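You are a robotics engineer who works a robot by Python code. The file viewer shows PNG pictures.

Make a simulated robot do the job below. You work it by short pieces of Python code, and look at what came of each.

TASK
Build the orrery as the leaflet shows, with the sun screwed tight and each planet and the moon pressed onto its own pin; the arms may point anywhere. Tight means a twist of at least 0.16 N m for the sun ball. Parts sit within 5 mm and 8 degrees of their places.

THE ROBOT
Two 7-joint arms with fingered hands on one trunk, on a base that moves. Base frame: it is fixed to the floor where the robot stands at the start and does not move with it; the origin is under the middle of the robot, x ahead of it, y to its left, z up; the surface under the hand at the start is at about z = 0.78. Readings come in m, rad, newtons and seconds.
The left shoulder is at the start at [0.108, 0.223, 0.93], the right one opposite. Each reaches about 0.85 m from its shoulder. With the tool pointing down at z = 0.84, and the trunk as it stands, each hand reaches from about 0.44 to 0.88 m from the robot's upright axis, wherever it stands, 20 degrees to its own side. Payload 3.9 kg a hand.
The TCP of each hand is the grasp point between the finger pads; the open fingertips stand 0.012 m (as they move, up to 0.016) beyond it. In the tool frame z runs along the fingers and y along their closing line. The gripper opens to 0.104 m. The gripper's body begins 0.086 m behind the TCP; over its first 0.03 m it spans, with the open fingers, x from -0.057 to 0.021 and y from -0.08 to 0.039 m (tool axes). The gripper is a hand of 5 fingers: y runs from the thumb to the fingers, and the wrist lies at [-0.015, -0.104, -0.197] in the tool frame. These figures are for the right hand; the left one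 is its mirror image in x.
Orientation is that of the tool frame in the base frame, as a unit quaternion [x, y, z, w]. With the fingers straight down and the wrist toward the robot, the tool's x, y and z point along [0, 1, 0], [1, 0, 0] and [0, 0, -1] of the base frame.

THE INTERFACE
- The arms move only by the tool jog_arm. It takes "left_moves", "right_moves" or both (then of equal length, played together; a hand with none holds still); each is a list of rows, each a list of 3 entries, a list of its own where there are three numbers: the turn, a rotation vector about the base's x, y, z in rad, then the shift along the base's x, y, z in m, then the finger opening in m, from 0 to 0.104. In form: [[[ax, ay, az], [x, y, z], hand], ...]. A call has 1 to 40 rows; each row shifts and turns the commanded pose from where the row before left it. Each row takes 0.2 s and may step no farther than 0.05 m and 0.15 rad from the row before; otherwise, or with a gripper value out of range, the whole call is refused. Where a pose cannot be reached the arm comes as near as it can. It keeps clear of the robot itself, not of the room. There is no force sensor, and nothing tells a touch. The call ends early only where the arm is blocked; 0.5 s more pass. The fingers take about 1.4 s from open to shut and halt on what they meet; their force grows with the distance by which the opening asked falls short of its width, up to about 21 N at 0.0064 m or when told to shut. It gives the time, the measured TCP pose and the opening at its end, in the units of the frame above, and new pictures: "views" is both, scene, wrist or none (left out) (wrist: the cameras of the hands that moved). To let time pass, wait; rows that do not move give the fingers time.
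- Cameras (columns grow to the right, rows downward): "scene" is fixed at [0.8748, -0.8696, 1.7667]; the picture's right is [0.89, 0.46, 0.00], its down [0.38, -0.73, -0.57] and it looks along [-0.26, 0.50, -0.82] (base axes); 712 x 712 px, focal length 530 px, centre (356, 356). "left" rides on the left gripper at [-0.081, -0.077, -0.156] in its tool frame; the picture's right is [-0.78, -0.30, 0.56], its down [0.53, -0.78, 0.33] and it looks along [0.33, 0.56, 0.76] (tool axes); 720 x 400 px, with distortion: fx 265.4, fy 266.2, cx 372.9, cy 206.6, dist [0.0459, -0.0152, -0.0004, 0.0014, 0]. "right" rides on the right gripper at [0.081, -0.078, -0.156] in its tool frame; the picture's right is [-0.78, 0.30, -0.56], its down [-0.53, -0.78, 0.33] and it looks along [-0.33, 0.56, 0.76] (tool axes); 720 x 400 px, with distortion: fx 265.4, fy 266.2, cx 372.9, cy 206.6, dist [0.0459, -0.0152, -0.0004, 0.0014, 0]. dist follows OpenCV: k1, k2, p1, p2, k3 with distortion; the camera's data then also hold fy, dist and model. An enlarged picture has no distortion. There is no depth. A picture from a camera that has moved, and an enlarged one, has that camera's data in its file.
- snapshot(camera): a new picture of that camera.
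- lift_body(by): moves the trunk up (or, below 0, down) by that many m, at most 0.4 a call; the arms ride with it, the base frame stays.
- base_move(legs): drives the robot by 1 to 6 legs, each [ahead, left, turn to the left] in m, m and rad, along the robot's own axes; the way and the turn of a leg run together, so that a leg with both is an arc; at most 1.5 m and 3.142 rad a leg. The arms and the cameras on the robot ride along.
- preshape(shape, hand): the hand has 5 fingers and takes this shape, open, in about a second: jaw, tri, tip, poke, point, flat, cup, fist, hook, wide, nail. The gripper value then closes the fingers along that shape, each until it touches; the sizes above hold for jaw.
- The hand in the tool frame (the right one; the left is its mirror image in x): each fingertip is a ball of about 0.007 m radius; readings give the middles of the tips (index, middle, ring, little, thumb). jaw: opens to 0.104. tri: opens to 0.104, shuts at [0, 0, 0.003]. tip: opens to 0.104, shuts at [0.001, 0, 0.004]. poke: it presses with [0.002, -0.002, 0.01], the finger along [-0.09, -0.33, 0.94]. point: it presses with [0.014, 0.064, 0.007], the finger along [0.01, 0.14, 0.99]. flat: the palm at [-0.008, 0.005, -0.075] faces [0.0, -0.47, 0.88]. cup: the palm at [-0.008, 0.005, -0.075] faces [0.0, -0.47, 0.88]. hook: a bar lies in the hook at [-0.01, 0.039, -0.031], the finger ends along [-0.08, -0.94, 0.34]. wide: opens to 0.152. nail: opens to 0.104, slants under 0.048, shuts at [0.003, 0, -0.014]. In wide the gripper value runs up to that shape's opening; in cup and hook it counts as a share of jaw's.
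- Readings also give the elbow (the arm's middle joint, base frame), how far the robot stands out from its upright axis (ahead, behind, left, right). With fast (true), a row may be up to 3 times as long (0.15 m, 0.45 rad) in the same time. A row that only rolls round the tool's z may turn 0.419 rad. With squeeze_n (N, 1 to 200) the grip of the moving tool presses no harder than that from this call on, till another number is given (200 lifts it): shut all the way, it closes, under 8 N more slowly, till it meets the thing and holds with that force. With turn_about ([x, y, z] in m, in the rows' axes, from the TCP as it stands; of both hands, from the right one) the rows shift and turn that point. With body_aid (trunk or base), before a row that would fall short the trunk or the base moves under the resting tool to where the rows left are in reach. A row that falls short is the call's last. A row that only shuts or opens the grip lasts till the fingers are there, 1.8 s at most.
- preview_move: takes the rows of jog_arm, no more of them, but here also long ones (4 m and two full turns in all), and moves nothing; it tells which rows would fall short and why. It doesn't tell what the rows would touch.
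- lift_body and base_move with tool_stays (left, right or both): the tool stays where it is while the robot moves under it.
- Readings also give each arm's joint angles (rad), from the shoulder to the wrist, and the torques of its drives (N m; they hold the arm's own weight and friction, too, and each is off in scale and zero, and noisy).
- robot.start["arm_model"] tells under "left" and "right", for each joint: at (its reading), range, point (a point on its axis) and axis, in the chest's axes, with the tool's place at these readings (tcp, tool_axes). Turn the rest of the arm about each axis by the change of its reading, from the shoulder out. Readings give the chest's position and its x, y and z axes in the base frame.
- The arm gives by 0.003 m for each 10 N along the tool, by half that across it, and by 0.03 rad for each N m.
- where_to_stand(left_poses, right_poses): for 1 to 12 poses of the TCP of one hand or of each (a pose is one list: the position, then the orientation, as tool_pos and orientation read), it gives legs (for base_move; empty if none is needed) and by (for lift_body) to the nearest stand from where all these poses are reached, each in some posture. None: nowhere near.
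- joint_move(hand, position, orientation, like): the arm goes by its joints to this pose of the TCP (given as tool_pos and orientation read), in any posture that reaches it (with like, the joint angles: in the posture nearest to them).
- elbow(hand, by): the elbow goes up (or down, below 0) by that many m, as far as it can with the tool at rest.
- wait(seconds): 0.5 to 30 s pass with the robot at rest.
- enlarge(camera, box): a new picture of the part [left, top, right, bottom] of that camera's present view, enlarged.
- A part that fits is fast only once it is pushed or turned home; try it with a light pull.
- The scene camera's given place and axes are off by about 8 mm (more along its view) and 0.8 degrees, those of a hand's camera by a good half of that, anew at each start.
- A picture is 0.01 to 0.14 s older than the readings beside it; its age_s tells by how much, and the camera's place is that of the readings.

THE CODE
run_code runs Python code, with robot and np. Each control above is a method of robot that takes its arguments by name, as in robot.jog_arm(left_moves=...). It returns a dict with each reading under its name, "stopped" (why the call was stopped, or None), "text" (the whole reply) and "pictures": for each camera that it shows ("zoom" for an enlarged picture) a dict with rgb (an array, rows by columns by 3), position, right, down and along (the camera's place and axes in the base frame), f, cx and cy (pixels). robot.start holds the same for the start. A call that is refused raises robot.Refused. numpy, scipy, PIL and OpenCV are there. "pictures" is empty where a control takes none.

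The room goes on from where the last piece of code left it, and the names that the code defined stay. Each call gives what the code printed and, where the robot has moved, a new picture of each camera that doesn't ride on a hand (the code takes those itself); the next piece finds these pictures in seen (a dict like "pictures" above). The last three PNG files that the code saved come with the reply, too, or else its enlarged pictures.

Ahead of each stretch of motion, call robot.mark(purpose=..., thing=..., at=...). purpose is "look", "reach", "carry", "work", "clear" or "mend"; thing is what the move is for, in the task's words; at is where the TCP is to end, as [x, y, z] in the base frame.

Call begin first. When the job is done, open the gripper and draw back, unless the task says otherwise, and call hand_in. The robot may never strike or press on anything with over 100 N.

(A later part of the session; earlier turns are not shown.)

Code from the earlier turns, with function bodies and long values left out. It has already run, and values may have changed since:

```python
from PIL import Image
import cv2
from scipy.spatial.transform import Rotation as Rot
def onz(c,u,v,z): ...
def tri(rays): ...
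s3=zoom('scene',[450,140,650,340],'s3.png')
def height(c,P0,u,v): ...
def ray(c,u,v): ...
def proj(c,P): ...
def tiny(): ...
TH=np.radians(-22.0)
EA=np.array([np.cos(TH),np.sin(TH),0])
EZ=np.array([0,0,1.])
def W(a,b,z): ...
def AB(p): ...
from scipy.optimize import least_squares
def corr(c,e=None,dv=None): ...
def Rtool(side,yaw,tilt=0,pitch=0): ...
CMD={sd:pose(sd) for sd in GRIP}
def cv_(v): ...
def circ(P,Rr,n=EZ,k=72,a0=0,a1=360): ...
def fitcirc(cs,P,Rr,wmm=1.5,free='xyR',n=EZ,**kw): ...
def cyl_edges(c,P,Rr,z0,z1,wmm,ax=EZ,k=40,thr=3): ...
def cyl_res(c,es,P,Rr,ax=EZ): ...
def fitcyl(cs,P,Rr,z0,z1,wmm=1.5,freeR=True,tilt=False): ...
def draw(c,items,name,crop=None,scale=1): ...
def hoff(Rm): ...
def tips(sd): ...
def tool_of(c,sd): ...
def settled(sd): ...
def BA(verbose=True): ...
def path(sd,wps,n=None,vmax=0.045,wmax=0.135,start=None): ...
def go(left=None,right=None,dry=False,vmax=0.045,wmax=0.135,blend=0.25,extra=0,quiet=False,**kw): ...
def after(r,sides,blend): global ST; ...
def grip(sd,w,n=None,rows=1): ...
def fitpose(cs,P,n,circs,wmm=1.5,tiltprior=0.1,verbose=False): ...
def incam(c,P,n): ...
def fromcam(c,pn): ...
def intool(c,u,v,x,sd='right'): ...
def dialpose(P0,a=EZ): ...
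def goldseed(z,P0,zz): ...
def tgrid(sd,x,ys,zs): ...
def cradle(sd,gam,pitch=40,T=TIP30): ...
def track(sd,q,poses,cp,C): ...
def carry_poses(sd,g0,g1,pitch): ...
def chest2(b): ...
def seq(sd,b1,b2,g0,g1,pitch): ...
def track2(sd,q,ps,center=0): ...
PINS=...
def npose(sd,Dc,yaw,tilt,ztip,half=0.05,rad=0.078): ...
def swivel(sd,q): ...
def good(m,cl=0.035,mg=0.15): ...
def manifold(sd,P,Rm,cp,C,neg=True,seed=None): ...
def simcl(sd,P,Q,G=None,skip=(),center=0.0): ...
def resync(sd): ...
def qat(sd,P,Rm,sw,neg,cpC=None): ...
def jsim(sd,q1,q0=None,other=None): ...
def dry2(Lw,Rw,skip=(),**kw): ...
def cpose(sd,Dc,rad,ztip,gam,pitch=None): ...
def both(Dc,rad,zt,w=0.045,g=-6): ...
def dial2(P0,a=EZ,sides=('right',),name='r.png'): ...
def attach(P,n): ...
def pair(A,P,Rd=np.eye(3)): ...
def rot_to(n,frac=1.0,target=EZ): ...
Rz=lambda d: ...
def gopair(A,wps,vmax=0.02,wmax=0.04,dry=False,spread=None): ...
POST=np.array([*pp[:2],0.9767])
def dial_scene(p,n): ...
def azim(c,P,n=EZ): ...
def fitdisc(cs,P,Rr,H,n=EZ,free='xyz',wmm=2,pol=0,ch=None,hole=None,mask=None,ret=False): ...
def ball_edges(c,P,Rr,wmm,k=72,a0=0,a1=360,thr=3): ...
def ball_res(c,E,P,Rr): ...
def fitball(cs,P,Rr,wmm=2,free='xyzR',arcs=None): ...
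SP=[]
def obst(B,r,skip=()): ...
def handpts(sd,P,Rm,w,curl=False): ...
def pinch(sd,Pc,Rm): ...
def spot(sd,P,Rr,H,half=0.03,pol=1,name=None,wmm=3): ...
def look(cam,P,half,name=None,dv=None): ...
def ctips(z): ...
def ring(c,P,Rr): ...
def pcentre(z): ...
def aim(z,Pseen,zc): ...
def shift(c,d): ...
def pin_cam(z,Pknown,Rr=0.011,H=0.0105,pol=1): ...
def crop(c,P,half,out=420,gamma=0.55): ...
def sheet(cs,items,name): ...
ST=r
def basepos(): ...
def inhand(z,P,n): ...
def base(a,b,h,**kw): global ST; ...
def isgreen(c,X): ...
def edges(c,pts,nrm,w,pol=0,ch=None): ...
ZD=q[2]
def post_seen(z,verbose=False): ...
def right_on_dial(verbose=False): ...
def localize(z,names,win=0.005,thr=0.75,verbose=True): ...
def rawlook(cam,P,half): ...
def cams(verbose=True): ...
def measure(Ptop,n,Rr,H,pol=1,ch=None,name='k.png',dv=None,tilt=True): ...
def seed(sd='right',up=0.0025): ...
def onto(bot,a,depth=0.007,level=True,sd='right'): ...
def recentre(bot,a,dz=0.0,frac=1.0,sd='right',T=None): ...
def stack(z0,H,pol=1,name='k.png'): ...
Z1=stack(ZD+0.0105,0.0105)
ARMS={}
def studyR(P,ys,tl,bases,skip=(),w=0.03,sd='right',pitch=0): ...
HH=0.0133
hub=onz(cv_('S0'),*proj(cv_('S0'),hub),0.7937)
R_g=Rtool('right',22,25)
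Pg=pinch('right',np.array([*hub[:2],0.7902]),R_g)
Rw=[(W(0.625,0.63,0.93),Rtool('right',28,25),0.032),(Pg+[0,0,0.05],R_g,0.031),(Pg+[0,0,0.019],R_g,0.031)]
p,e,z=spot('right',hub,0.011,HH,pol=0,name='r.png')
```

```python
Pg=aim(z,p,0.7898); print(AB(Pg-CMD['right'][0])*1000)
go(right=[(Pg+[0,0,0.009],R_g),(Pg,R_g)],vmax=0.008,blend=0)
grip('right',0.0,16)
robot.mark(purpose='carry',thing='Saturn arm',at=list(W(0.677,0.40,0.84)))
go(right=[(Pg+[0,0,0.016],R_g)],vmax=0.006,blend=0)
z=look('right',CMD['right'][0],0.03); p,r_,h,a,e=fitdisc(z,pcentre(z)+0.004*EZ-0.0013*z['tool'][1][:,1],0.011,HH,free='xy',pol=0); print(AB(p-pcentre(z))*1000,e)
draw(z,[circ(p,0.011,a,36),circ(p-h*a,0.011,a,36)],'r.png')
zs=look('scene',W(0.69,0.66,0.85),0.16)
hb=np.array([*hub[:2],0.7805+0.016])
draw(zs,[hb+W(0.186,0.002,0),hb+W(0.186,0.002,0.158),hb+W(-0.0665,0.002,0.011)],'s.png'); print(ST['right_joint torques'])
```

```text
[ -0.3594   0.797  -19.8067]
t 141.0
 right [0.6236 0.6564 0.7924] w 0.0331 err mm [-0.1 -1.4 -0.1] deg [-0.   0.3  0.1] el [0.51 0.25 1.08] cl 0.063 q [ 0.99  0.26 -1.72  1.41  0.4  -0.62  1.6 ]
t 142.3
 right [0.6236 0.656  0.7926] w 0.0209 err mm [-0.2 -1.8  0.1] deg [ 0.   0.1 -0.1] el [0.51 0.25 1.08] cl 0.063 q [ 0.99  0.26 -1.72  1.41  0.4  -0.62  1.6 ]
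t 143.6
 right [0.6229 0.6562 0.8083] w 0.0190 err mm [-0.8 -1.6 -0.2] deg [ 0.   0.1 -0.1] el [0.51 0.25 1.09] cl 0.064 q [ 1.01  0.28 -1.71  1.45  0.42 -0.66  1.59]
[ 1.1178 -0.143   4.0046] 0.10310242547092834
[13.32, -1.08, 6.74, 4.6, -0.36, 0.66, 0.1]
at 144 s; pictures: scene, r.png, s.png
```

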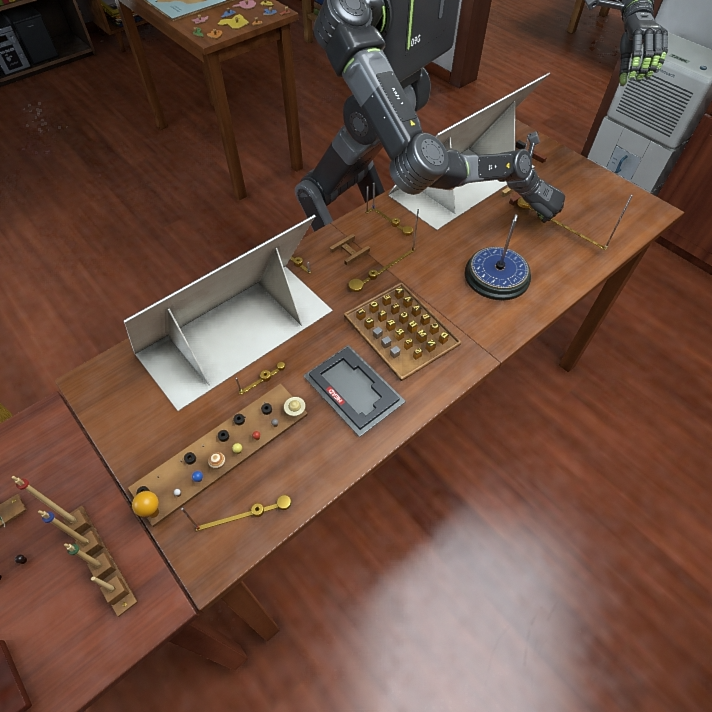

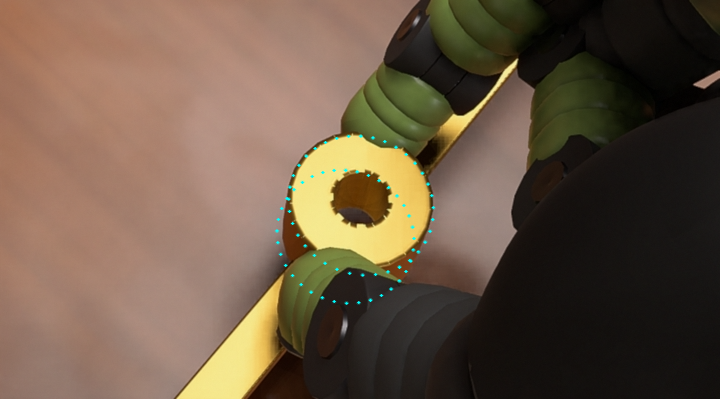

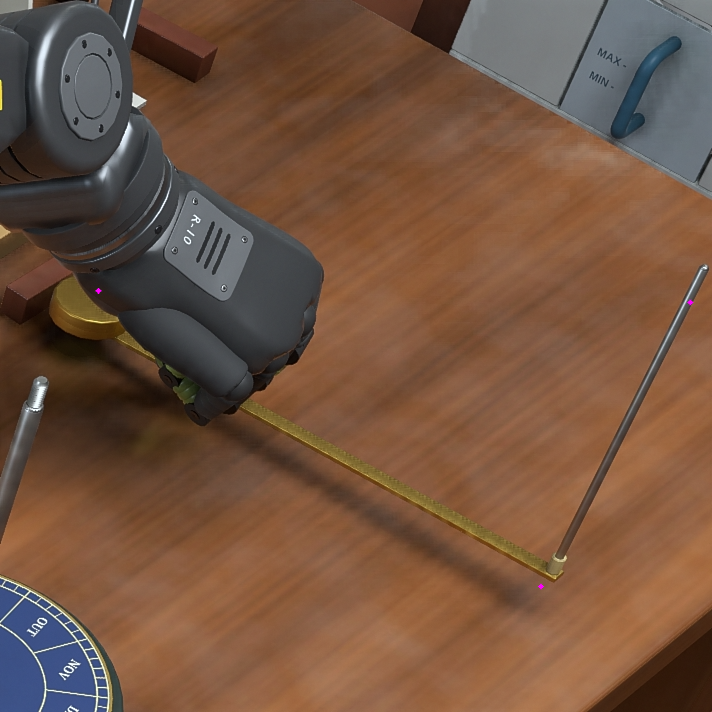

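```python
S_=(0.17,0.44,0)
def pre(P,Rm,tgt=None):
    """pose to take now so that the base move to tgt brings the tool to (P,Rm)"""
    tgt=tgt or S_; x,y,hd=ST['robot x, y, heading']; Rd=Rot.from_rotvec(EZ*(hd-TH-np.radians(tgt[2]))).as_matrix()
    return np.array([x,y,0])+Rd@(P-W(tgt[0],tgt[1],0)),Rd@Rm
Pq,Rq=pre(np.array([*POST[:2],1.018]),Rtool('right',22,25)); print(AB(Pq))
pt=CMD['right'][0]
Rw=[(pt+[0,0,0.09],R_g),(W(0.66,0.60,1.0),Rq),(Pq,Rq)]
dry2(None,Rw,vmax=0.03); go(right=Rw,vmax=0.03)
base(*S_)
dv=cams()
zs=look('scene',W(0.74,0.40,1.08),0.14,'s.png'); zl=look('left',W(0.72,0.40,1.04),0.12,'l.png',dv=dv[1]); zr=look('right',seed(),0.06,'r.png',dv=dv[0])
```

```text
[0.6972 0.529  1.018 ]
right 12 ok True armcl 0.067 hand 0.045 satcw@0 margin 0.69 end q [ 1.5   0.69 -1.69  1.71  1.35 -0.66  0.87] sw 5
hand to hand 0.138
t 146.6
 right [0.696  0.5268 1.0188] w 0.0190 err mm [-1.2 -2.2  0.8] deg [ 0.   0.1 -0.1] el [0.52 0.12 1.24] cl 0.176 q [ 1.5   0.7  -1.69  1.72  1.34 -0.66  0.88]
t 148.3 None base [0.1707 0.4406] h -0.6 [('left', [0.666, 0.637, 1.147]), ('right', [0.675, 0.397, 1.019])]
  right: 5 marks res 0.01 mm dv [-0.6 -0.4  0.9 -1.1  0.4 -0.8]
  left: 11 marks res 0.02 mm dv [-2.2  0.2  0.6  1.5 -0.2  0.8]
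at 148 s; pictures: scene, s.png, l.png, r.png
```

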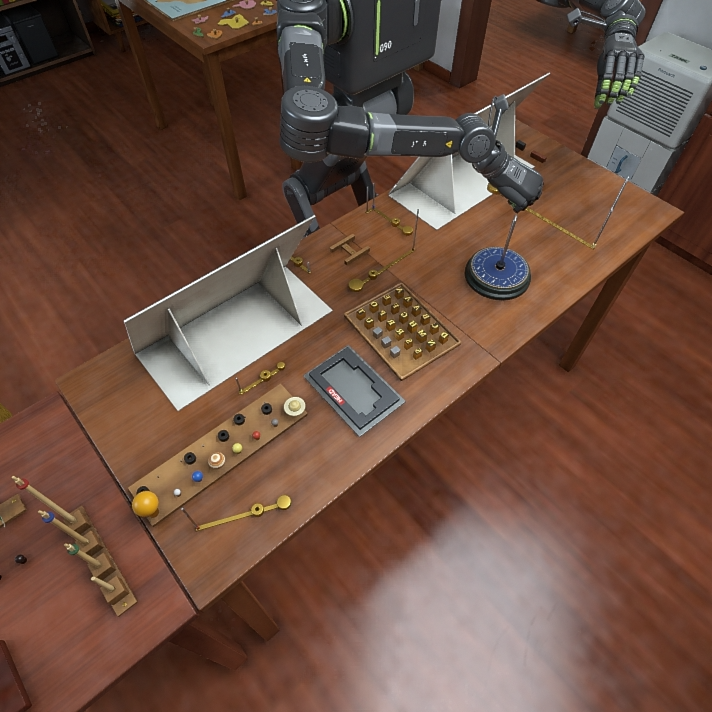

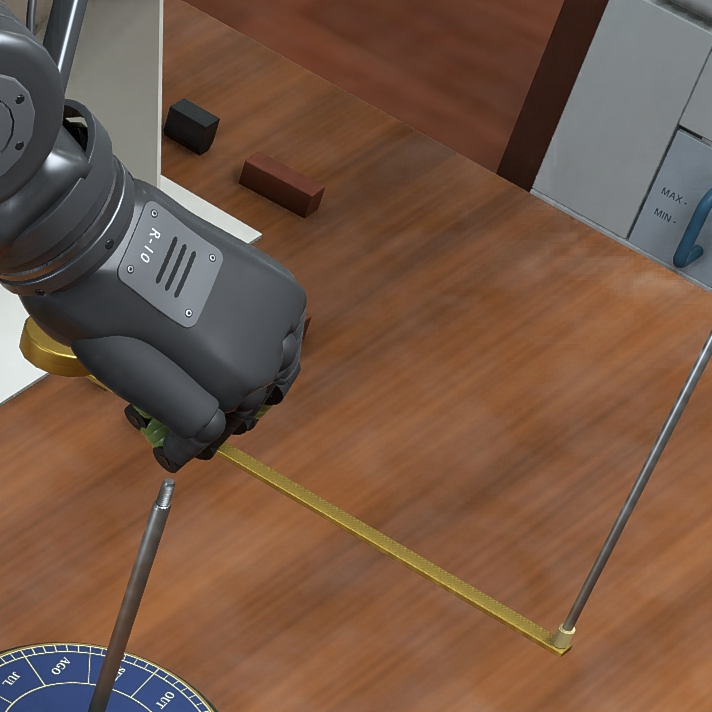

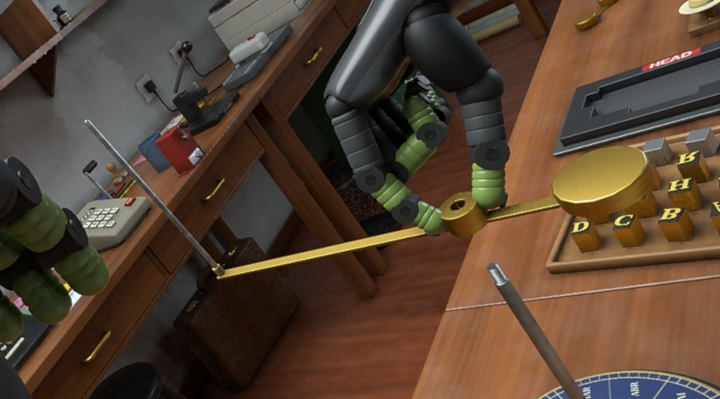

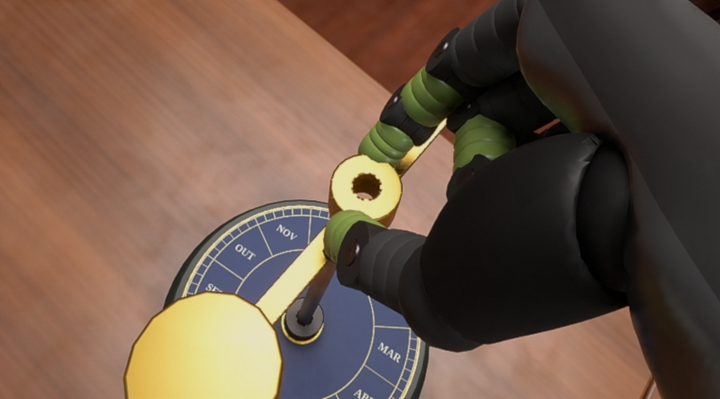

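```python
def fitrod(cs,A,B,Rr=0.0015,wmm=3):
    """thin rod between about A (bottom) and B (top); returns point at A's height and axis"""
    ax=(B-A)/np.linalg.norm(B-A); x=np.array([A[0],A[1],ax[0]/ax[2],ax[1]/ax[2]]); x0=x.copy()
    def un(y): a=np.array([y[2],y[3],1]); return np.array([y[0],y[1],A[2]]),a/np.linalg.norm(a)
    for w in (wmm,wmm*0.6,1.0,0.6):
        p,a=un(x); Es=[cyl_edges(c,p,Rr,A[2]+0.008,B[2]-0.004,min(w,1.3) if w<2 else w,a) for c in cs]
        if w>=2:   # first only the middle line
            f=lambda y:np.concatenate([cyl_res(c,E,*un(y)[:1],0,un(y)[1])*1000 for c,E in zip(cs,Es)]+[(y-x0)*[30,30,1,1]]); fs=2.0
        else:
            f=lambda y:np.concatenate([cyl_res(c,E,*un(y)[:1],Rr,un(y)[1])*1000 for c,E in zip(cs,Es)]+[(y-x0)*[30,30,1,1]]); fs=0.2
        s=least_squares(f,x,loss='cauchy',f_scale=fs,x_scale=[.001,.001,.02,.02]); x=s.x
    return (*un(x),float(np.median(np.abs(s.fun))))
A0,er=tri([ray(zs,565,640),ray(zl,221,272)]); print(AB(A0),er)
o_,d_=ray(zl,89,123); B0,_=tri([(o_,d_),(A0,EZ)]); 
zs2=look('scene',A0+0.08*EZ,0.1); zl2=look('left',A0+0.08*EZ,0.09,dv=dv[1])
B0,er=tri([ray(zl,89,123),ray(zs,712,334)]); print(AB(B0),er)
n0=np.cross(np.cross(ray(zl,221,272)[1],ray(zl,89,123)[1]),np.cross(ray(zs,566,628)[1],ray(zs,711,337)[1])); n0/=np.linalg.norm(n0)*np.sign(n0[2]); print(AB(n0))
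pA,ax,e=fitrod([zs2,zl2],A0,A0+0.155*n0,wmm=1.3); print(AB(pA),AB(ax),e)
p,a,bot=measure(seed(up=0.004),ax,0.011,HH,pol=0,dv=dv,tilt=False)
print('pin base above hub bottom',(pA-bot)@ax,np.linalg.norm(np.cross(pA-bot,ax)))
```

```text
[0.8623 0.401  1.0147] [np.float64(0.0012246149896918542), np.float64(0.0012246149896918954)]
[0.8645 0.4024 1.1638] [np.float64(0.004801141140285539), np.float64(0.004801141140285558)]
[-0.0289  0.09    0.9955]
[0.8623 0.4006 1.0147] [-0.0223  0.0854  0.9961] 0.05041538337537902
top [0.6753 0.4001 1.0196] axis [-0.0223  0.0854  0.9961] bottom-post mm [-1.71 -2.22 29.66] res 0.1 75
pin base above hub bottom 0.004287045614049062 0.1868347022031187
at 148 s; pictures: k.png
```

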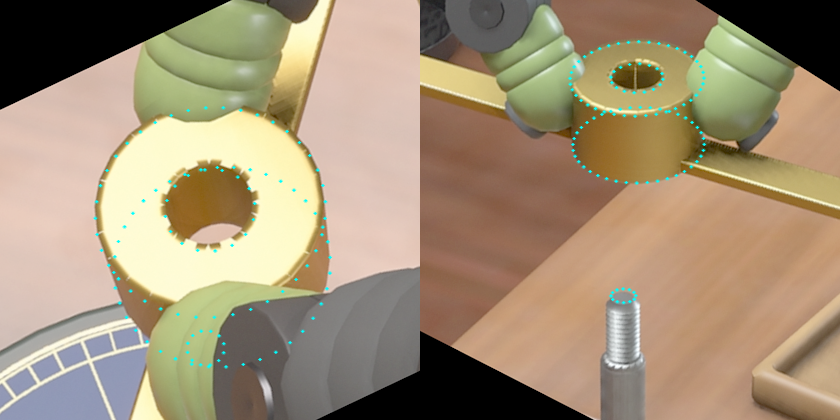

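```python
def above(bot,a,h=0.003,sd='right',T=None,vmax=0.01):
    T=POST if T is None else T; pt,Rt=CMD[sd]; Rc=rot_to(a) if a[2]<0.99996 else np.eye(3)
    tgt=lambda dz:(T+dz*EZ+Rc@(pt-bot),Rc@Rt); h0=bot[2]-T[2]
    go(**{sd:[tgt(h+(h0-h)*0.45),tgt(h)]},vmax=vmax,wmax=0.06,blend=0); return Rc
def carried(P,old,sd='right'): return CMD[sd][0]+CMD[sd][1]@old[1].T@(P-old[0])
def armpose(pA,Lp,top,dv,ax0=EZ):
    zs2=look('scene',pA+Lp/2*EZ,Lp*0.62); zl2=look('left',pA+Lp/2*EZ,Lp*0.56,dv=dv[1])
    q,ax,e=fitrod([zs2,zl2],pA,pA+Lp*ax0,wmm=4); q,ax,e=fitrod([zs2,zl2],q,q+Lp*ax,wmm=1.3); print('  pin',AB(q),AB(ax),round(e,3))
    p,a,bot=measure(top,ax,0.011,HH,pol=0,dv=dv,tilt=False); return q,p,a,bot
old=CMD['right']; above(bot,a)
pA,p,a,bot=armpose(carried(pA,old),0.155,carried(p,old),cams())
```

```text
t 149.3
 right [0.677  0.3986 0.9915] w 0.0176 err mm [ 0.1  0.8 -0.4] deg [ 0.   0.2 -0. ] el [0.44 0.02 1.22] cl 0.116 q [ 1.41  0.71 -1.68  1.67  1.4  -0.55  0.79]
  right: 4 marks res 0.04 mm dv [-0.1 -0.2  0.3 -0.7  0.1 -0.1]
  left: 11 marks res 0.02 mm dv [-0.5 -1.1  0.2 -0.1 -0.9  0.2]
  pin [0.8725 0.3975 0.984 ] [-0.07    0.0375  0.9968] 0.062
top [0.677  0.4027 0.9917] axis [-0.07    0.0375  0.9968] bottom-post mm [0.63 1.02 1.71] res 0.082 81
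at 149 s; pictures: scene, k.png
```

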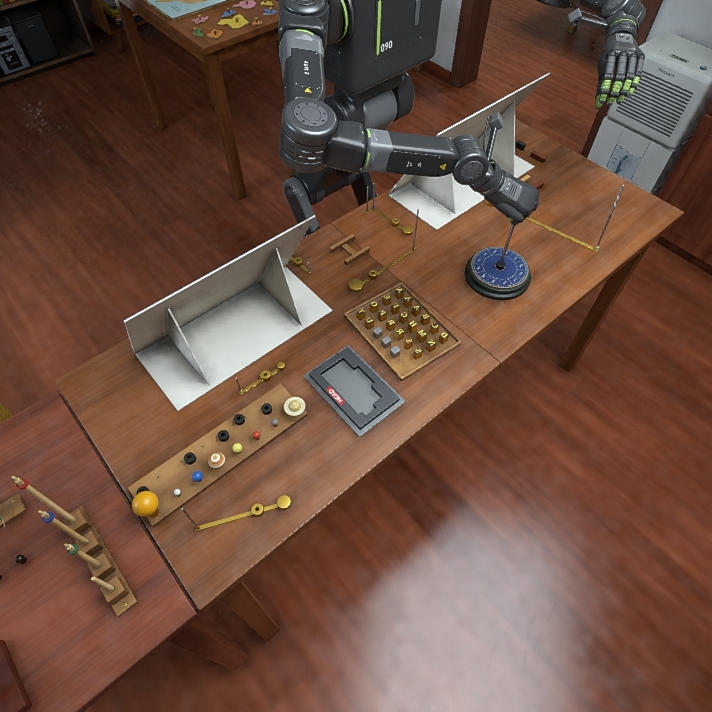

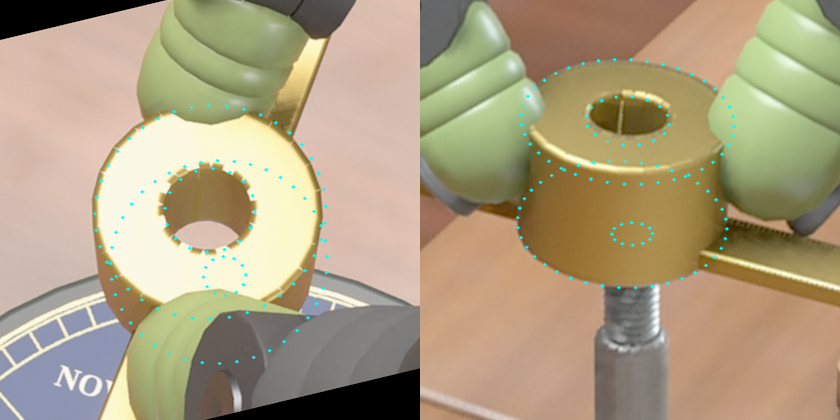

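```python
dv=cams(False)
def rodseed(c,A,B,span=0.02):
    """middle line of a thin rod near A..B in picture c, by a Hough-like search; returns the plane normal through the camera"""
    v=A-c['position']; s_=np.cross(v,B-A); s_/=np.linalg.norm(s_); ts=np.linspace(0.12,0.95,50); offs=np.arange(-span,span,0.0004)
    Q=(A+ts[:,None]*(B-A))[:,None,:]+offs[None,:,None]*s_; p=proj(c,Q).astype(np.float32); im=cv2.remap(c['rgb'].astype(np.float32),p[...,0],p[...,1],cv2.INTER_LINEAR)
    sat=(im.max(2)-im.min(2))/(im.max(2)+20); g=np.linalg.norm(np.gradient(im,axis=1),axis=2).clip(0,14)
    sc=np.minimum(np.roll(g,4,1),np.roll(g,-4,1))+np.minimum(np.roll(g,3,1),np.roll(g,-3,1))-12*sat
    n=len(offs); i0=np.arange(n)[:,None,None]; i1=np.arange(n)[None,:,None]; idx=np.rint(i0+(i1-i0)*np.linspace(0,1,50)).astype(int); tot=sc[np.arange(50),idx].mean(2)
    i,j=np.unravel_index(tot.argmax(),tot.shape); a_=A+ts[0]*(B-A)+offs[i]*s_; b_=A+ts[-1]*(B-A)+offs[j]*s_
    nn=np.cross(a_-c['position'],b_-c['position']); return nn/np.linalg.norm(nn)
def pinpose(pA,Lp,cs,ax0=EZ,span=0.02):
    ns=[rodseed(c,pA,pA+Lp*ax0,span) for c in cs]; ax=np.cross(*ns); ax/=np.linalg.norm(ax)*np.sign(ax[2])
    q=np.linalg.solve(np.array([*ns,EZ]),[ns[0]@cs[0]['position'],ns[1]@cs[1]['position'],pA[2]])
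    return fitrod(cs,q,q+Lp*ax,wmm=1.2)
pA0=W(0.864,0.40,0.983)
cs=[look('scene',pA0+0.08*EZ,0.1),look('left',pA0+0.08*EZ,0.09,dv=dv[1])]
pA,ax,e=pinpose(pA0,0.155,cs); print(AB(pA),AB(ax),e)
Image.fromarray(np.hstack([draw(crop(c,pA+0.08*EZ,0.1),[pA+t*ax for t in (0,0.05,0.1,0.155)],None) for c in cs])).save('p.png')
p,a,bot=measure(p,ax,0.011,HH,pol=0,dv=dv,tilt=False); print((pA-bot)@ax,np.linalg.norm(np.cross(pA-bot,ax)))
```

```text
[0.8624 0.4265 0.983 ] [-0.0434 -0.04    0.9983] 0.06213565255177331
top [0.6768 0.4029 0.9919] axis [-0.0434 -0.04    0.9983] bottom-post mm [0.08 2.21 1.96] res 0.09 49
-0.004609084740339939 0.18641568181059767
at 149 s; pictures: p.png, k.png
```

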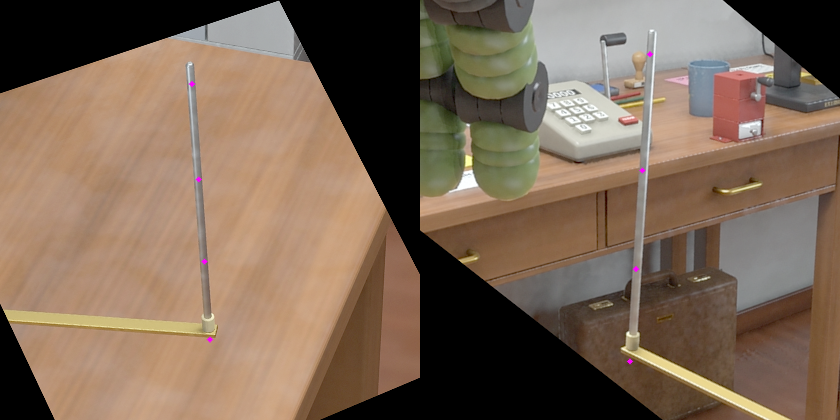

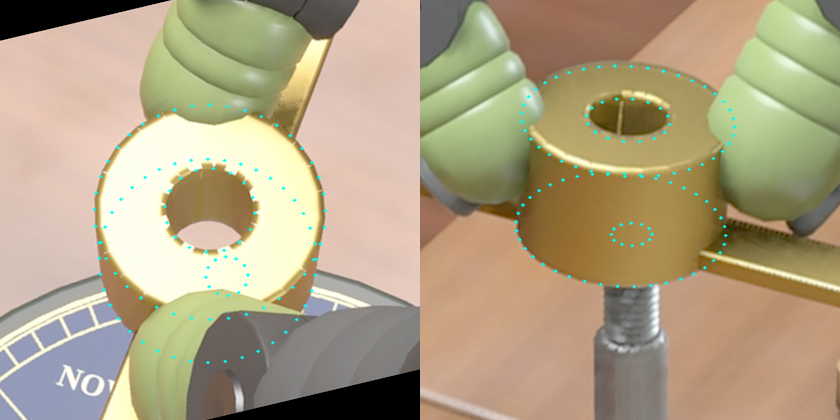

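```python
old=CMD['right']; w1=recentre(bot,a,0.0,0.5); w2=recentre(bot,a,-0.002,0.8); w3=recentre(bot,a,-0.011,0.8)
go(right=[w1,w2,w3],vmax=0.003,wmax=0.03,blend=0)
dv=cams(False); pA0=carried(pA,old)+0.008*EZ
def armpose(pA0,Lp,top,dv):
    cs=[look('scene',pA0+Lp/2*EZ,Lp*0.65),look('left',pA0+Lp/2*EZ,Lp*0.6,dv=dv[1])]
    pA,ax,e=pinpose(pA0,Lp,cs); print('  pin',AB(pA),AB(ax),round(e,3))
    p,a,bot=measure(top,ax,0.011,HH,pol=0,dv=dv,tilt=False); print('  pin radius %.4f'%np.linalg.norm(np.cross(pA-bot,ax))); return pA,p,a,bot
pA,p,a,bot=armpose(pA0,0.155,carried(p,old),dv)
```

```text
t 151.0
 right [0.6778 0.3971 0.9804] w 0.0177 err mm [ 0.6  1.1 -0.7] deg [-0.  -0.2  0.1] el [0.44 0.02 1.21] cl 0.115 q [ 1.41  0.69 -1.68  1.64  1.42 -0.58  0.78]
  pin [0.8627 0.4183 0.9728] [-0.0003  0.0069  1.    ] 0.06
top [0.6772 0.4014 0.9814] axis [-0.0003  0.0069  1.    ] bottom-post mm [-0.11  0.12 -8.65] res 0.113 57
  pin radius 0.1863
at 151 s; pictures: scene, k.png
```

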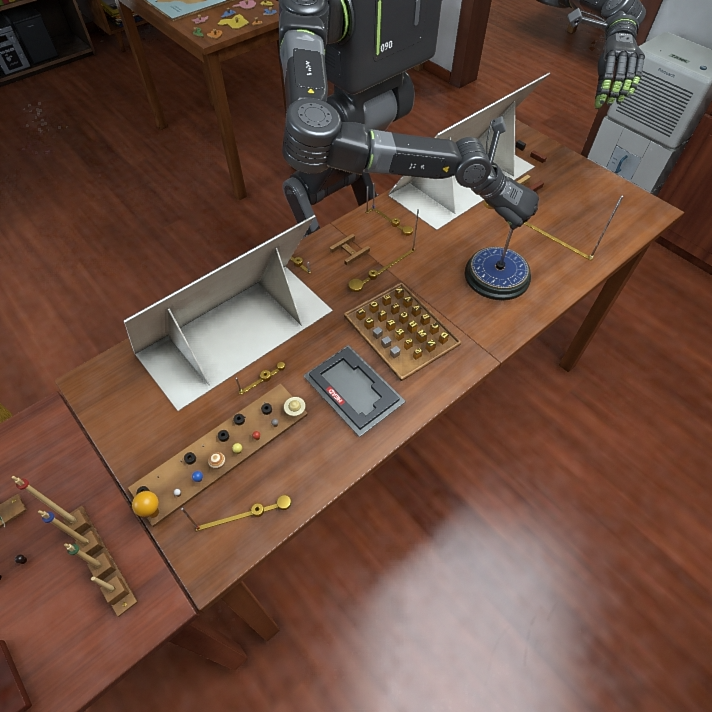

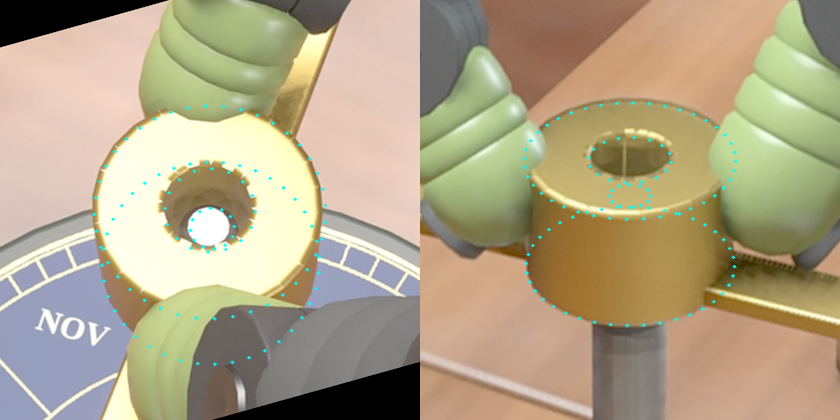

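```python
import inspect
print(AB(p),AB(a),AB(bot),AB(POST),Z1,ZD,HH)
```

```text
[0.6772 0.4014 0.9814] [-0.0003  0.0069  1.    ] [0.6772 0.4013 0.9681] [0.6773 0.4012 0.9767] 0.8249047882271315 0.8141832436553105 0.0133
at 151 s; pictures: none, as the robot has not moved
```

```python
pt,Rt=CMD['right']; old=CMD['right']
fin=pt+np.array([*(POST-bot)[:2],Z1+0.0012-bot[2]])
robot.mark(purpose='carry',thing='Saturn arm',at=[float(x) for x in fin])
r=go(right=[recentre(bot,EZ,dz=-0.016)],vmax=0.004,blend=0)
dv=cams()
pA,p,a,bot=armpose(carried(pA,old),0.15,carried(p,old),dv)
```

```text
t 152.3
 right [0.6781 0.3965 0.9668] w 0.0181 err mm [0.8 0.6 1.7] deg [-0.  -0.2  0.1] el [0.44 0.03 1.21] cl 0.106 q [ 1.38  0.68 -1.69  1.62  1.4  -0.56  0.77]
  right: 5 marks res 0.01 mm dv [-0.6  0.   0.6 -0.3  0.5 -1.7]
  left: 11 marks res 0.02 mm dv [-0.5 -1.1  0.2 -0.  -0.9  0.2]
  pin [0.8635 0.4039 0.9568] [0.0145 0.0436 0.9989] 0.057
top [0.6772 0.4017 0.967 ] axis [0.0145 0.0436 0.9989] bottom-post mm [ -0.32  -0.08 -23.02] res 0.139 68
  pin radius 0.1864
at 152 s; pictures: scene, k.png
```

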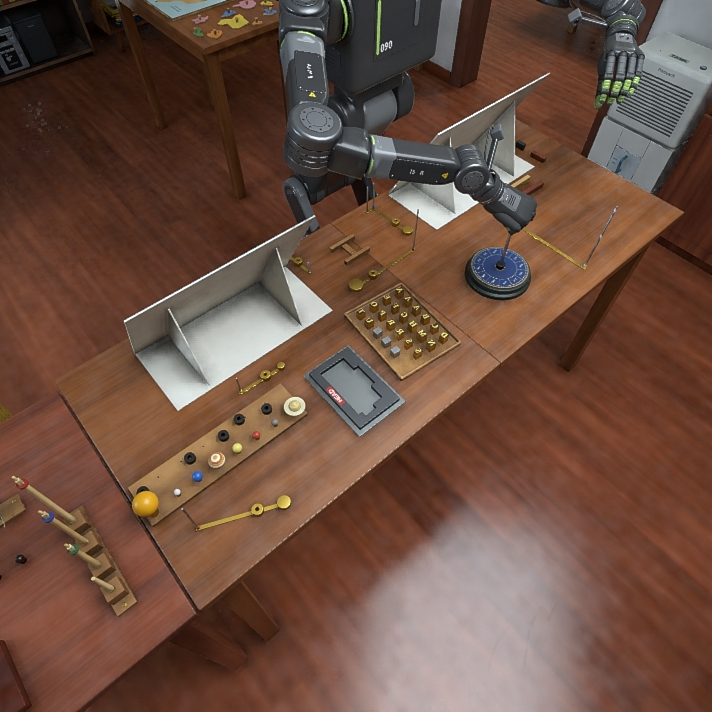

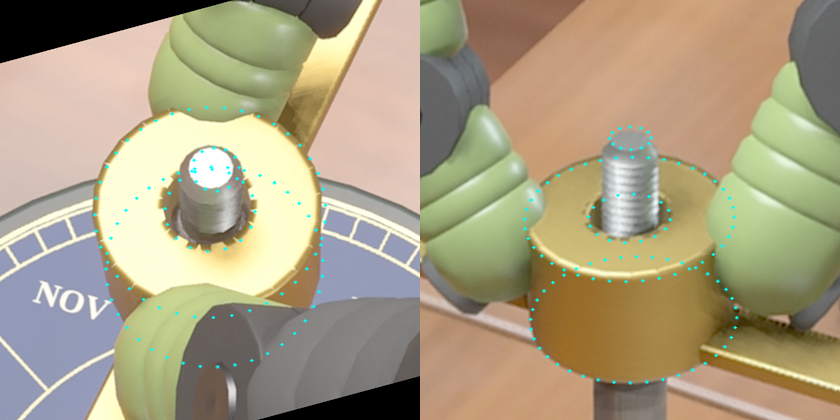

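```python
old=CMD['right']; pt,Rt=old
r=go(right=[(pt+W(-0.0003,-0.0005,-0.004),Rt),(pt+W(-0.0004,-0.0006,-0.045),Rt)],vmax=0.011,blend=0)
dv=cams()
pA,p,a,bot=armpose(carried(pA,old),0.15,carried(p,old),dv)
```

```text
t 153.8
 right [0.6782 0.3965 0.9188] w 0.0183 err mm [ 1.3  1.2 -1.3] deg [-0.  -0.2  0.1] el [0.44 0.03 1.19] cl 0.086 q [ 1.3   0.65 -1.72  1.55  1.38 -0.48  0.73]
  right: 5 marks res 0.02 mm dv [-0.6 -0.3  0.1 -0.5  0.9  0.5]
  left: 11 marks res 0.02 mm dv [-0.4 -1.   0.2 -0.1 -0.9  0.2]
  pin [0.8636 0.4078 0.9118] [0.0264 0.0209 0.9994] 0.057
top [0.6775 0.4014 0.9201] axis [0.0264 0.0209 0.9994] bottom-post mm [ -0.19  -0.1  -69.88] res 0.1 61
  pin radius 0.1864
at 154 s; pictures: scene, k.png
```

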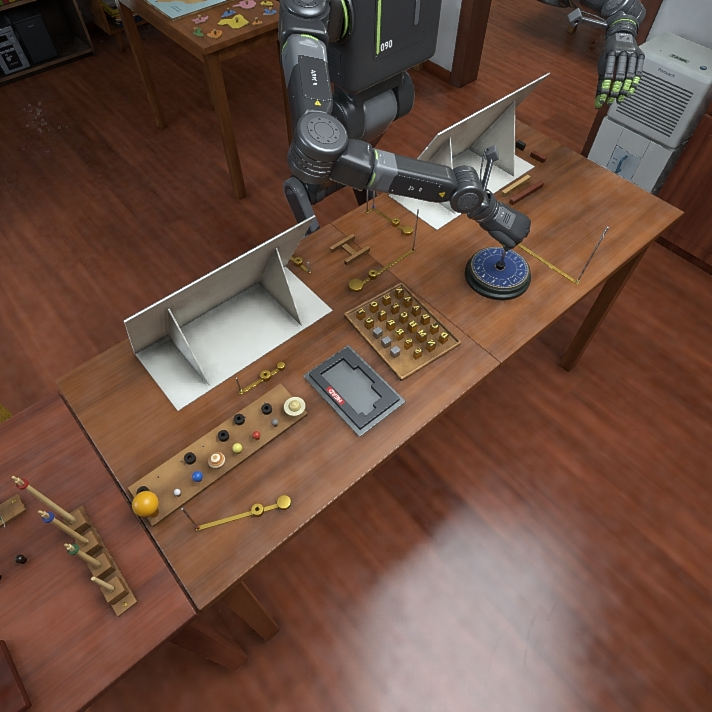

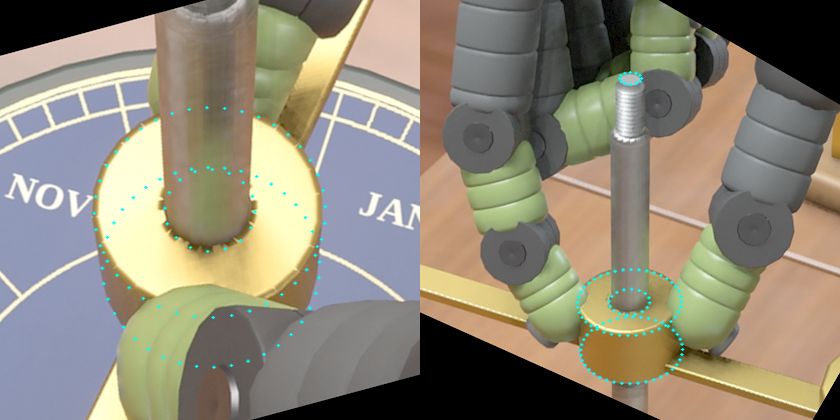

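```python
old=CMD['right']; pt,Rt=old
drop=bot[2]-Z1-0.0015
tg=pt+W(-0.0003,-0.0002,-drop)
B_,r_=handpts('right',tg,Rt,0.018,True)
dh=np.linalg.norm((B_-POST)[:,:2],axis=1)-0.004; dz=(B_[:,2]-POST[2]).clip(0); d=np.hypot(dh,dz)-r_
print(np.sort(d)[:8].round(4),np.argsort(d)[:8])
dry2(None,[(tg,Rt)],skip=('post','stand','satpin','satcw'),vmax=0.018)
if d.min()>0.002:
    r=go(right=[(tg,Rt)],vmax=0.018,blend=0)
    dv=cams()
    pA,p,a,bot=armpose(carried(pA,old),0.15,carried(p,old),dv)
    print(bot[2]-Z1)
```

```text
[0.0028 0.0073 0.0087 0.0117 0.012  0.0148 0.0177 0.0189] [ 0  1 22  2 23 24  8  3]
right 6 ok True armcl 0.050 hand 0.134 jup@5 margin 0.82 end q [ 1.16  0.57 -1.74  1.37  1.45 -0.35  0.55] sw 8
hand to hand 0.235
t 155.3
 right [0.6778 0.3971 0.8399] w 0.0183 err mm [1.2 2.  0.3] deg [-0.  -0.2  0.1] el [0.44 0.06 1.15] cl 0.052 q [ 1.16  0.57 -1.75  1.37  1.42 -0.35  0.59]
  right: 4 marks res 0.02 mm dv [-0.3 -0.2  1.1 -1.6 -0.1 -0.3]
  left: 7 marks res 0.03 mm dv [-0.2 -0.4  0.4 -0.3 -0.9  0.3]
  pin [0.8633 0.4117 0.8314] [0.0152 0.023  0.9996] 0.065
top [0.6772 0.4015 0.8401] axis [0.0152 0.023  0.9996] bottom-post mm [  -0.29    0.04 -149.93] res 0.145 62
  pin radius 0.1864
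0.0018686446800599832
at 155 s; pictures: scene, k.png
```

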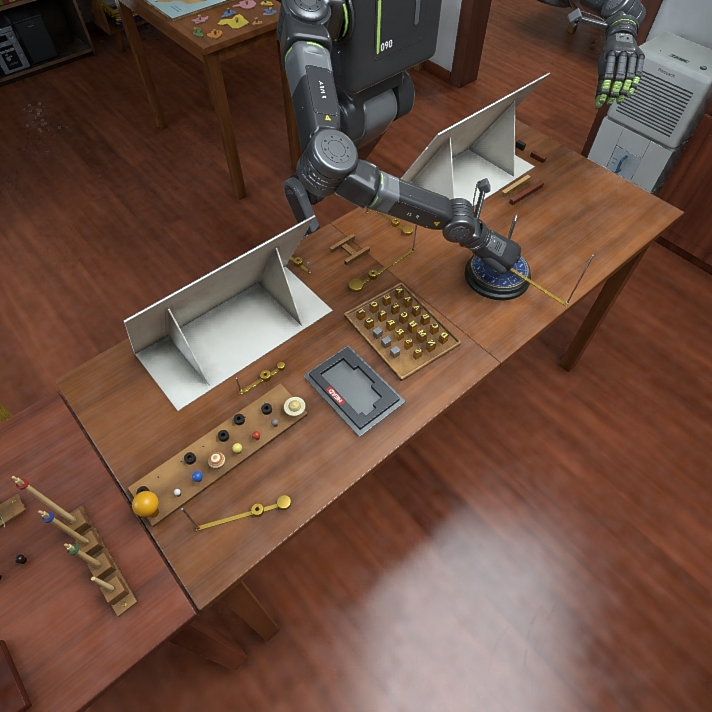

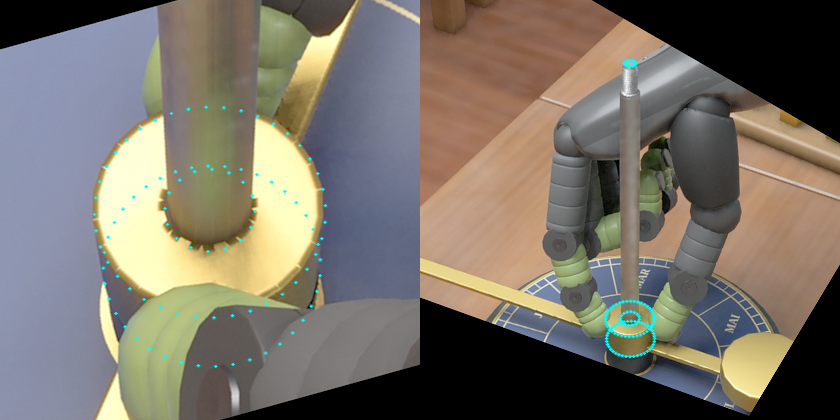

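```python
pt,Rt=CMD['right']
r=go(right=[(pt-0.0017*EZ,Rt)],vmax=0.004,blend=0)
robot.mark(purpose='clear',thing='Saturn arm',at=[float(x) for x in W(0.66,0.36,1.02)])
grip('right',0.036)
for k in ('satpin','satcw'): PINS.pop(k,None)
u=(pA-bot); u[2]=0; u/=np.linalg.norm(u)
PINS['Spin']=(np.array([*pA[:2],0.78]),0.984,0.003)
PINS['Scw']=(np.array([*(POST-0.072*u)[:2],0.78]),0.84,0.02)
zl=look('left',np.array([*POST[:2],0.835]),0.1); zs=look('scene',np.array([*POST[:2],0.835]),0.1)
P0=np.array([*POST[:2],Z1+HH])
sheet([crop(zl,P0,0.06),crop(zs,P0,0.06)],[circ(P0,0.011,k=24),circ(P0-HH*EZ,0.011,k=24)],'k.png')
pt,Rt=CMD['right']; hx,hy=hoff(Rt); print(AB(hx),AB(hy))
```

```text
t 155.9
 right [0.677  0.3959 0.8381] w 0.0183 err mm [0.4 0.8 0.2] deg [-0.  -0.2  0.1] el [0.44 0.06 1.15] cl 0.052 q [ 1.16  0.57 -1.75  1.37  1.42 -0.35  0.58]
t 157.4
 right [0.6786 0.3963 0.8372] w 0.0362 err mm [ 1.9  1.1 -0.7] deg [-0.  -0.2  0.1] el [0.44 0.06 1.14] cl 0.052 q [ 1.15  0.56 -1.75  1.36  1.43 -0.35  0.57]
[-0.3708  0.9287 -0.    ] [0.9287 0.3708 0.    ]
at 157 s; pictures: scene, k.png
```

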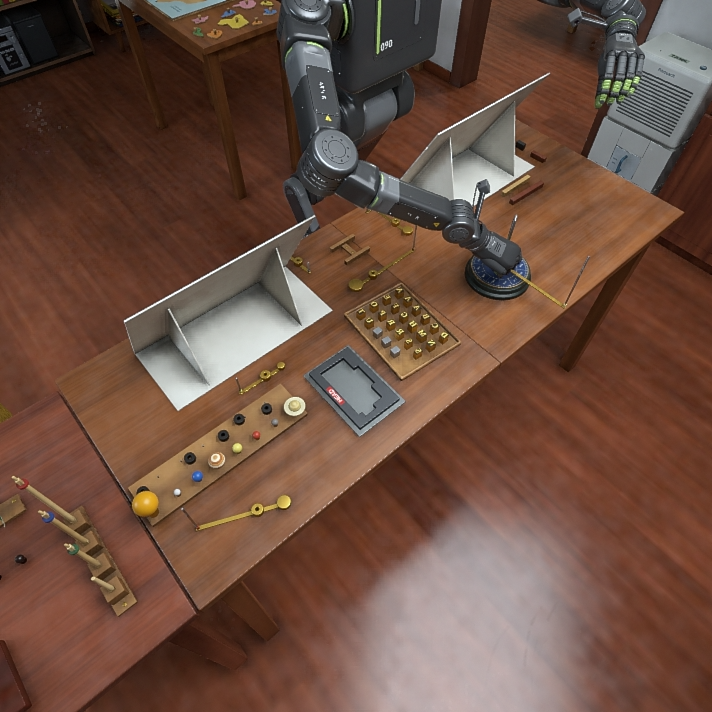

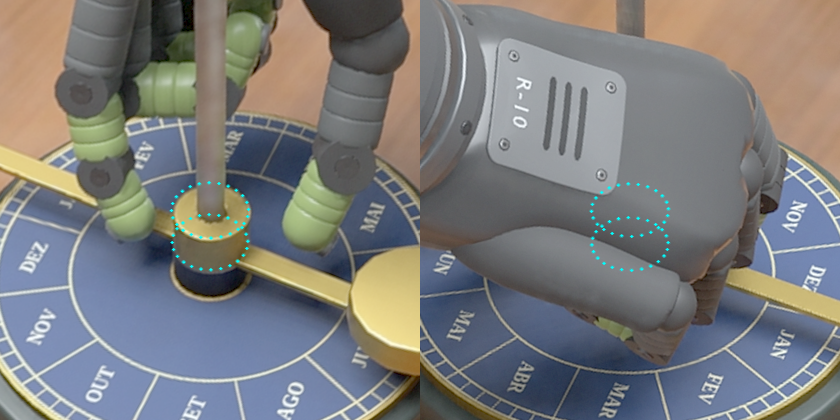

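```python
print(S_, globals().get('B'), SP)
B_ST=(0.17,-0.11,0)
P4=np.array([*PINS['sp4'][0][:2],0.7984])
studyR(P4,[-45,-30,-15,0],25,[B_ST],skip=('sp4','peg2'),w=0.034)
Rm=Rtool('right',-30,25)
Pp,Rp=pre(np.array([*P4[:2],1.02])+W(0.02,0,0),Rm,B_ST); print(AB(Pp))
pt,Rt=CMD['right']; hx,hy=hoff(Rt)
w=[(pt-0.012*hx+0.016*EZ,Rt),(pt-0.06*hx+0.07*EZ,Rt),(W(0.65,0.24,1.0),Rtool('right',0,26)),(Pp,Rp,0.034)]
dry2(None,w,skip=('stand','Scw'))
dry2(None,w[:2],skip=('stand',))
```

```text
(0.17, 0.44, 0) None [array([ 0.4675, -0.4728,  0.8012]), array([ 0.4299, -0.5189,  0.8009]), array([ 0.4221, -0.564 ,  0.8008]), array([ 0.3913, -0.634 ,  0.8008]), array([ 0.3622, -0.6763,  0.8008]), array([ 0.3541, -0.7299,  0.8008])]
(0.17, -0.11, 0) | y-45 6leaf - | y-30 9Bearth [[-46, 22]] | y-15 2Bearth [[-88, 22]] | y0 0Bearth [[-96, 11]]
[0.6176 0.1051 1.02  ]
right 11 ok True armcl 0.058 hand 0.018 post@0 margin 0.38 end q [ 1.48  1.44 -1.73  2.13  0.78 -0.86  1.69] sw 1
hand to hand 0.263
right 3 ok True armcl 0.059 hand 0.019 post@0 margin 0.84 end q [ 1.25  0.71 -1.67  1.42  1.7  -0.49  0.32] sw 4
hand to hand 0.264
at 157 s; pictures: none, as the robot has not moved
```

```python
robot.mark(purpose='clear',thing='Saturn arm',at=[float(x) for x in Pp])
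r=go(right=w)
Z2=stack(Z1+HH,HH,pol=0)
cs=[look('scene',np.array([*pA[:2],0.9]),0.11),look('left',np.array([*pA[:2],0.9]),0.11)]
q,ax,e=pinpose(np.array([*pA[:2],0.828]),0.15,cs); print(AB(q),AB(ax),e, AB(q-POST))
zl=look('left',np.array([*POST[:2],0.84]),0.1); zs=look('scene',np.array([*POST[:2],0.835]),0.1)
P0=np.array([*POST[:2],Z1+HH])
sheet([crop(zl,P0,0.05),crop(zs,P0,0.05)],[circ(P0,0.011,k=24),circ(P0-HH*EZ,0.011,k=24)],'k2.png')
```

```text
t 160.1
 right [0.6174 0.1051 1.0193] w 0.0349 err mm [-0.2  0.  -0.7] deg [ 0.1  0.1 -0.4] el [ 0.24 -0.11  1.25] cl 0.089 q [ 1.34  1.44 -1.57  2.15  0.78 -0.89  1.68]
top z 0.8384 (expected 0.8382) lateral 0.14 mm res 0.13
[0.8639 0.4005 0.828 ] [-0.0027  0.0032  1.    ] 0.07886412592645393 [ 0.1865 -0.0007 -0.1487]
at 160 s; pictures: scene, k.png, k2.png
```

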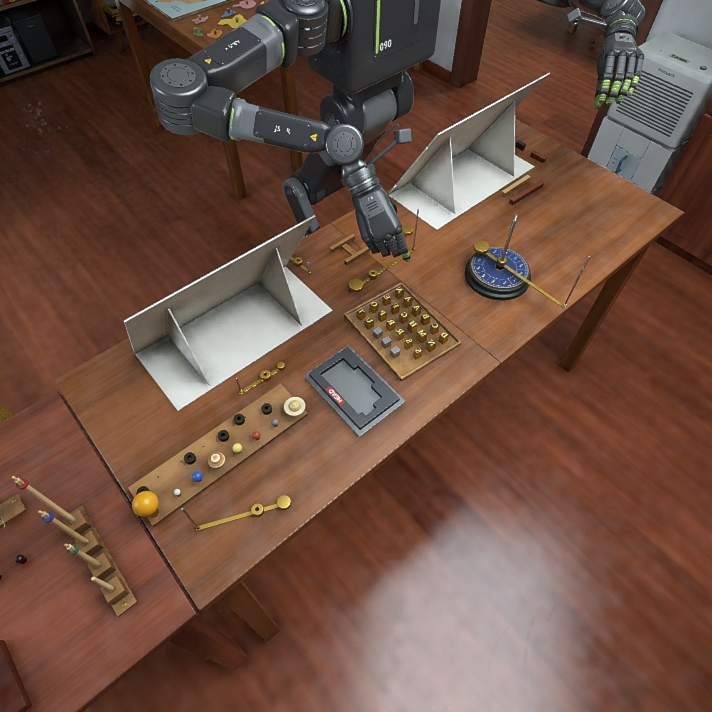

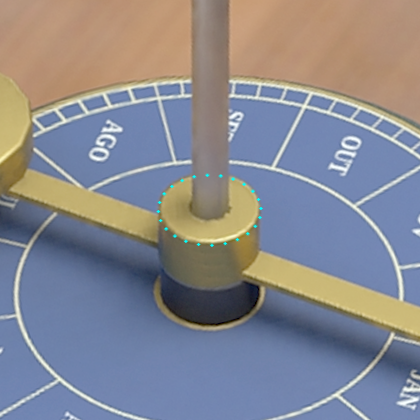

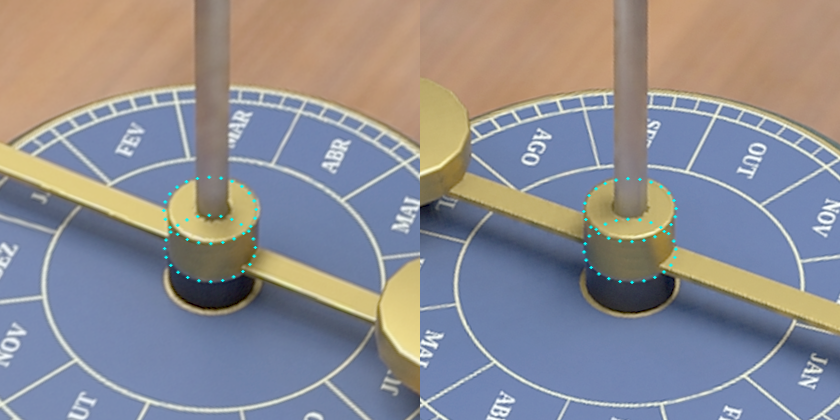

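```python
PINS['Spin']=(np.array([*q[:2],0.78]),0.984,0.003); PINS['Scw']=(np.array([*(POST-0.068*EA)[:2],0.78]),0.838,0.02)
Rm=Rtool('right',-30,25); Pg=pinch('right',P4,Rm)
robot.mark(purpose='reach',thing='spacer',at=[float(x) for x in Pg])
base(*B_ST)
dry2(None,[(Pg+W(0.008,0,0.09),Rm),(Pg+0.025*EZ,Rm)],skip=('sp4','peg2'))
tiny()
```

```text
t 163.9 None base [ 0.1712 -0.1   ] h -0.2 [('left', [0.665, 0.095, 1.146]), ('right', [0.617, -0.435, 1.02])]
right 5 ok True armcl 0.024 hand 0.015 Bearth@4 margin 0.40 end q [ 0.93  1.24 -1.71  1.84  0.07 -0.6   2.22] sw 3
hand to hand 0.441
at 164 s; pictures: scene, t.png
```

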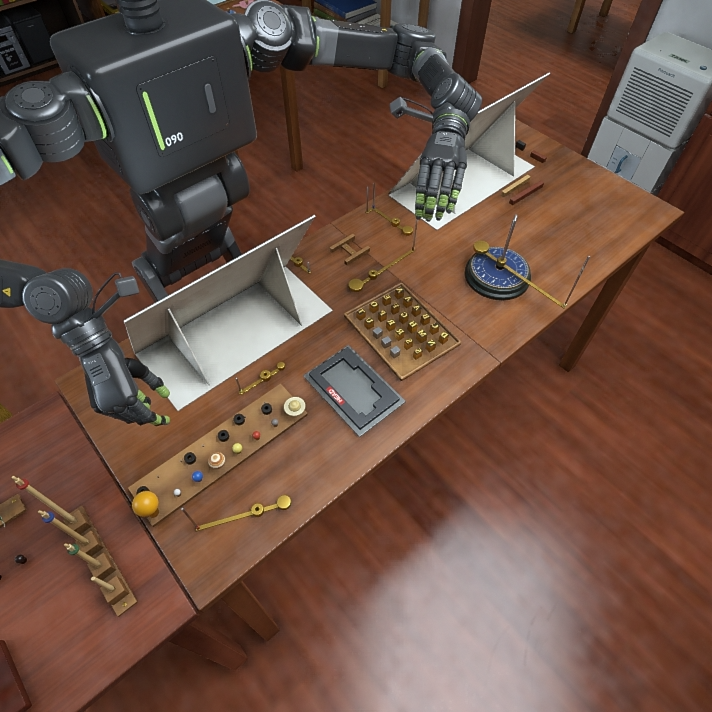

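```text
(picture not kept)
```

```python
dry2(None,[(Pg+W(0.008,0,0.09),Rm),(Pg+0.025*EZ,Rm),(Pg,Rm)],skip=('sp4','peg2'))
r=go(right=[(Pg+W(0.008,0,0.09),Rm),(Pg+0.022*EZ,Rm)],vmax=0.04)
ps,e,z=spot('right',np.array([*P4[:2],0.8008]),0.011,0.0107,name='k.png'); print(AB(ps),e,AB(ps-pcentre(z)))
```

```text
right 6 ok True armcl 0.022 hand 0.009 Bearth@5 margin 0.40 end q [ 0.87  1.19 -1.7   1.77 -0.01 -0.58  2.29] sw 3
hand to hand 0.441
t 165.6
 right [ 0.5988 -0.4412  0.8242] w 0.0346 err mm [-0.8  1.2  0.8] deg [ 0.1  0.  -0.2] el [ 0.28 -0.63  1.18] cl 0.024 q [ 0.91  1.24 -1.69  1.84  0.07 -0.61  2.22]
[ 0.5992 -0.4414  0.8008] 0.04795731136979231 [ 0.0007 -0.0022 -0.0192]
at 166 s; pictures: scene, k.png
```

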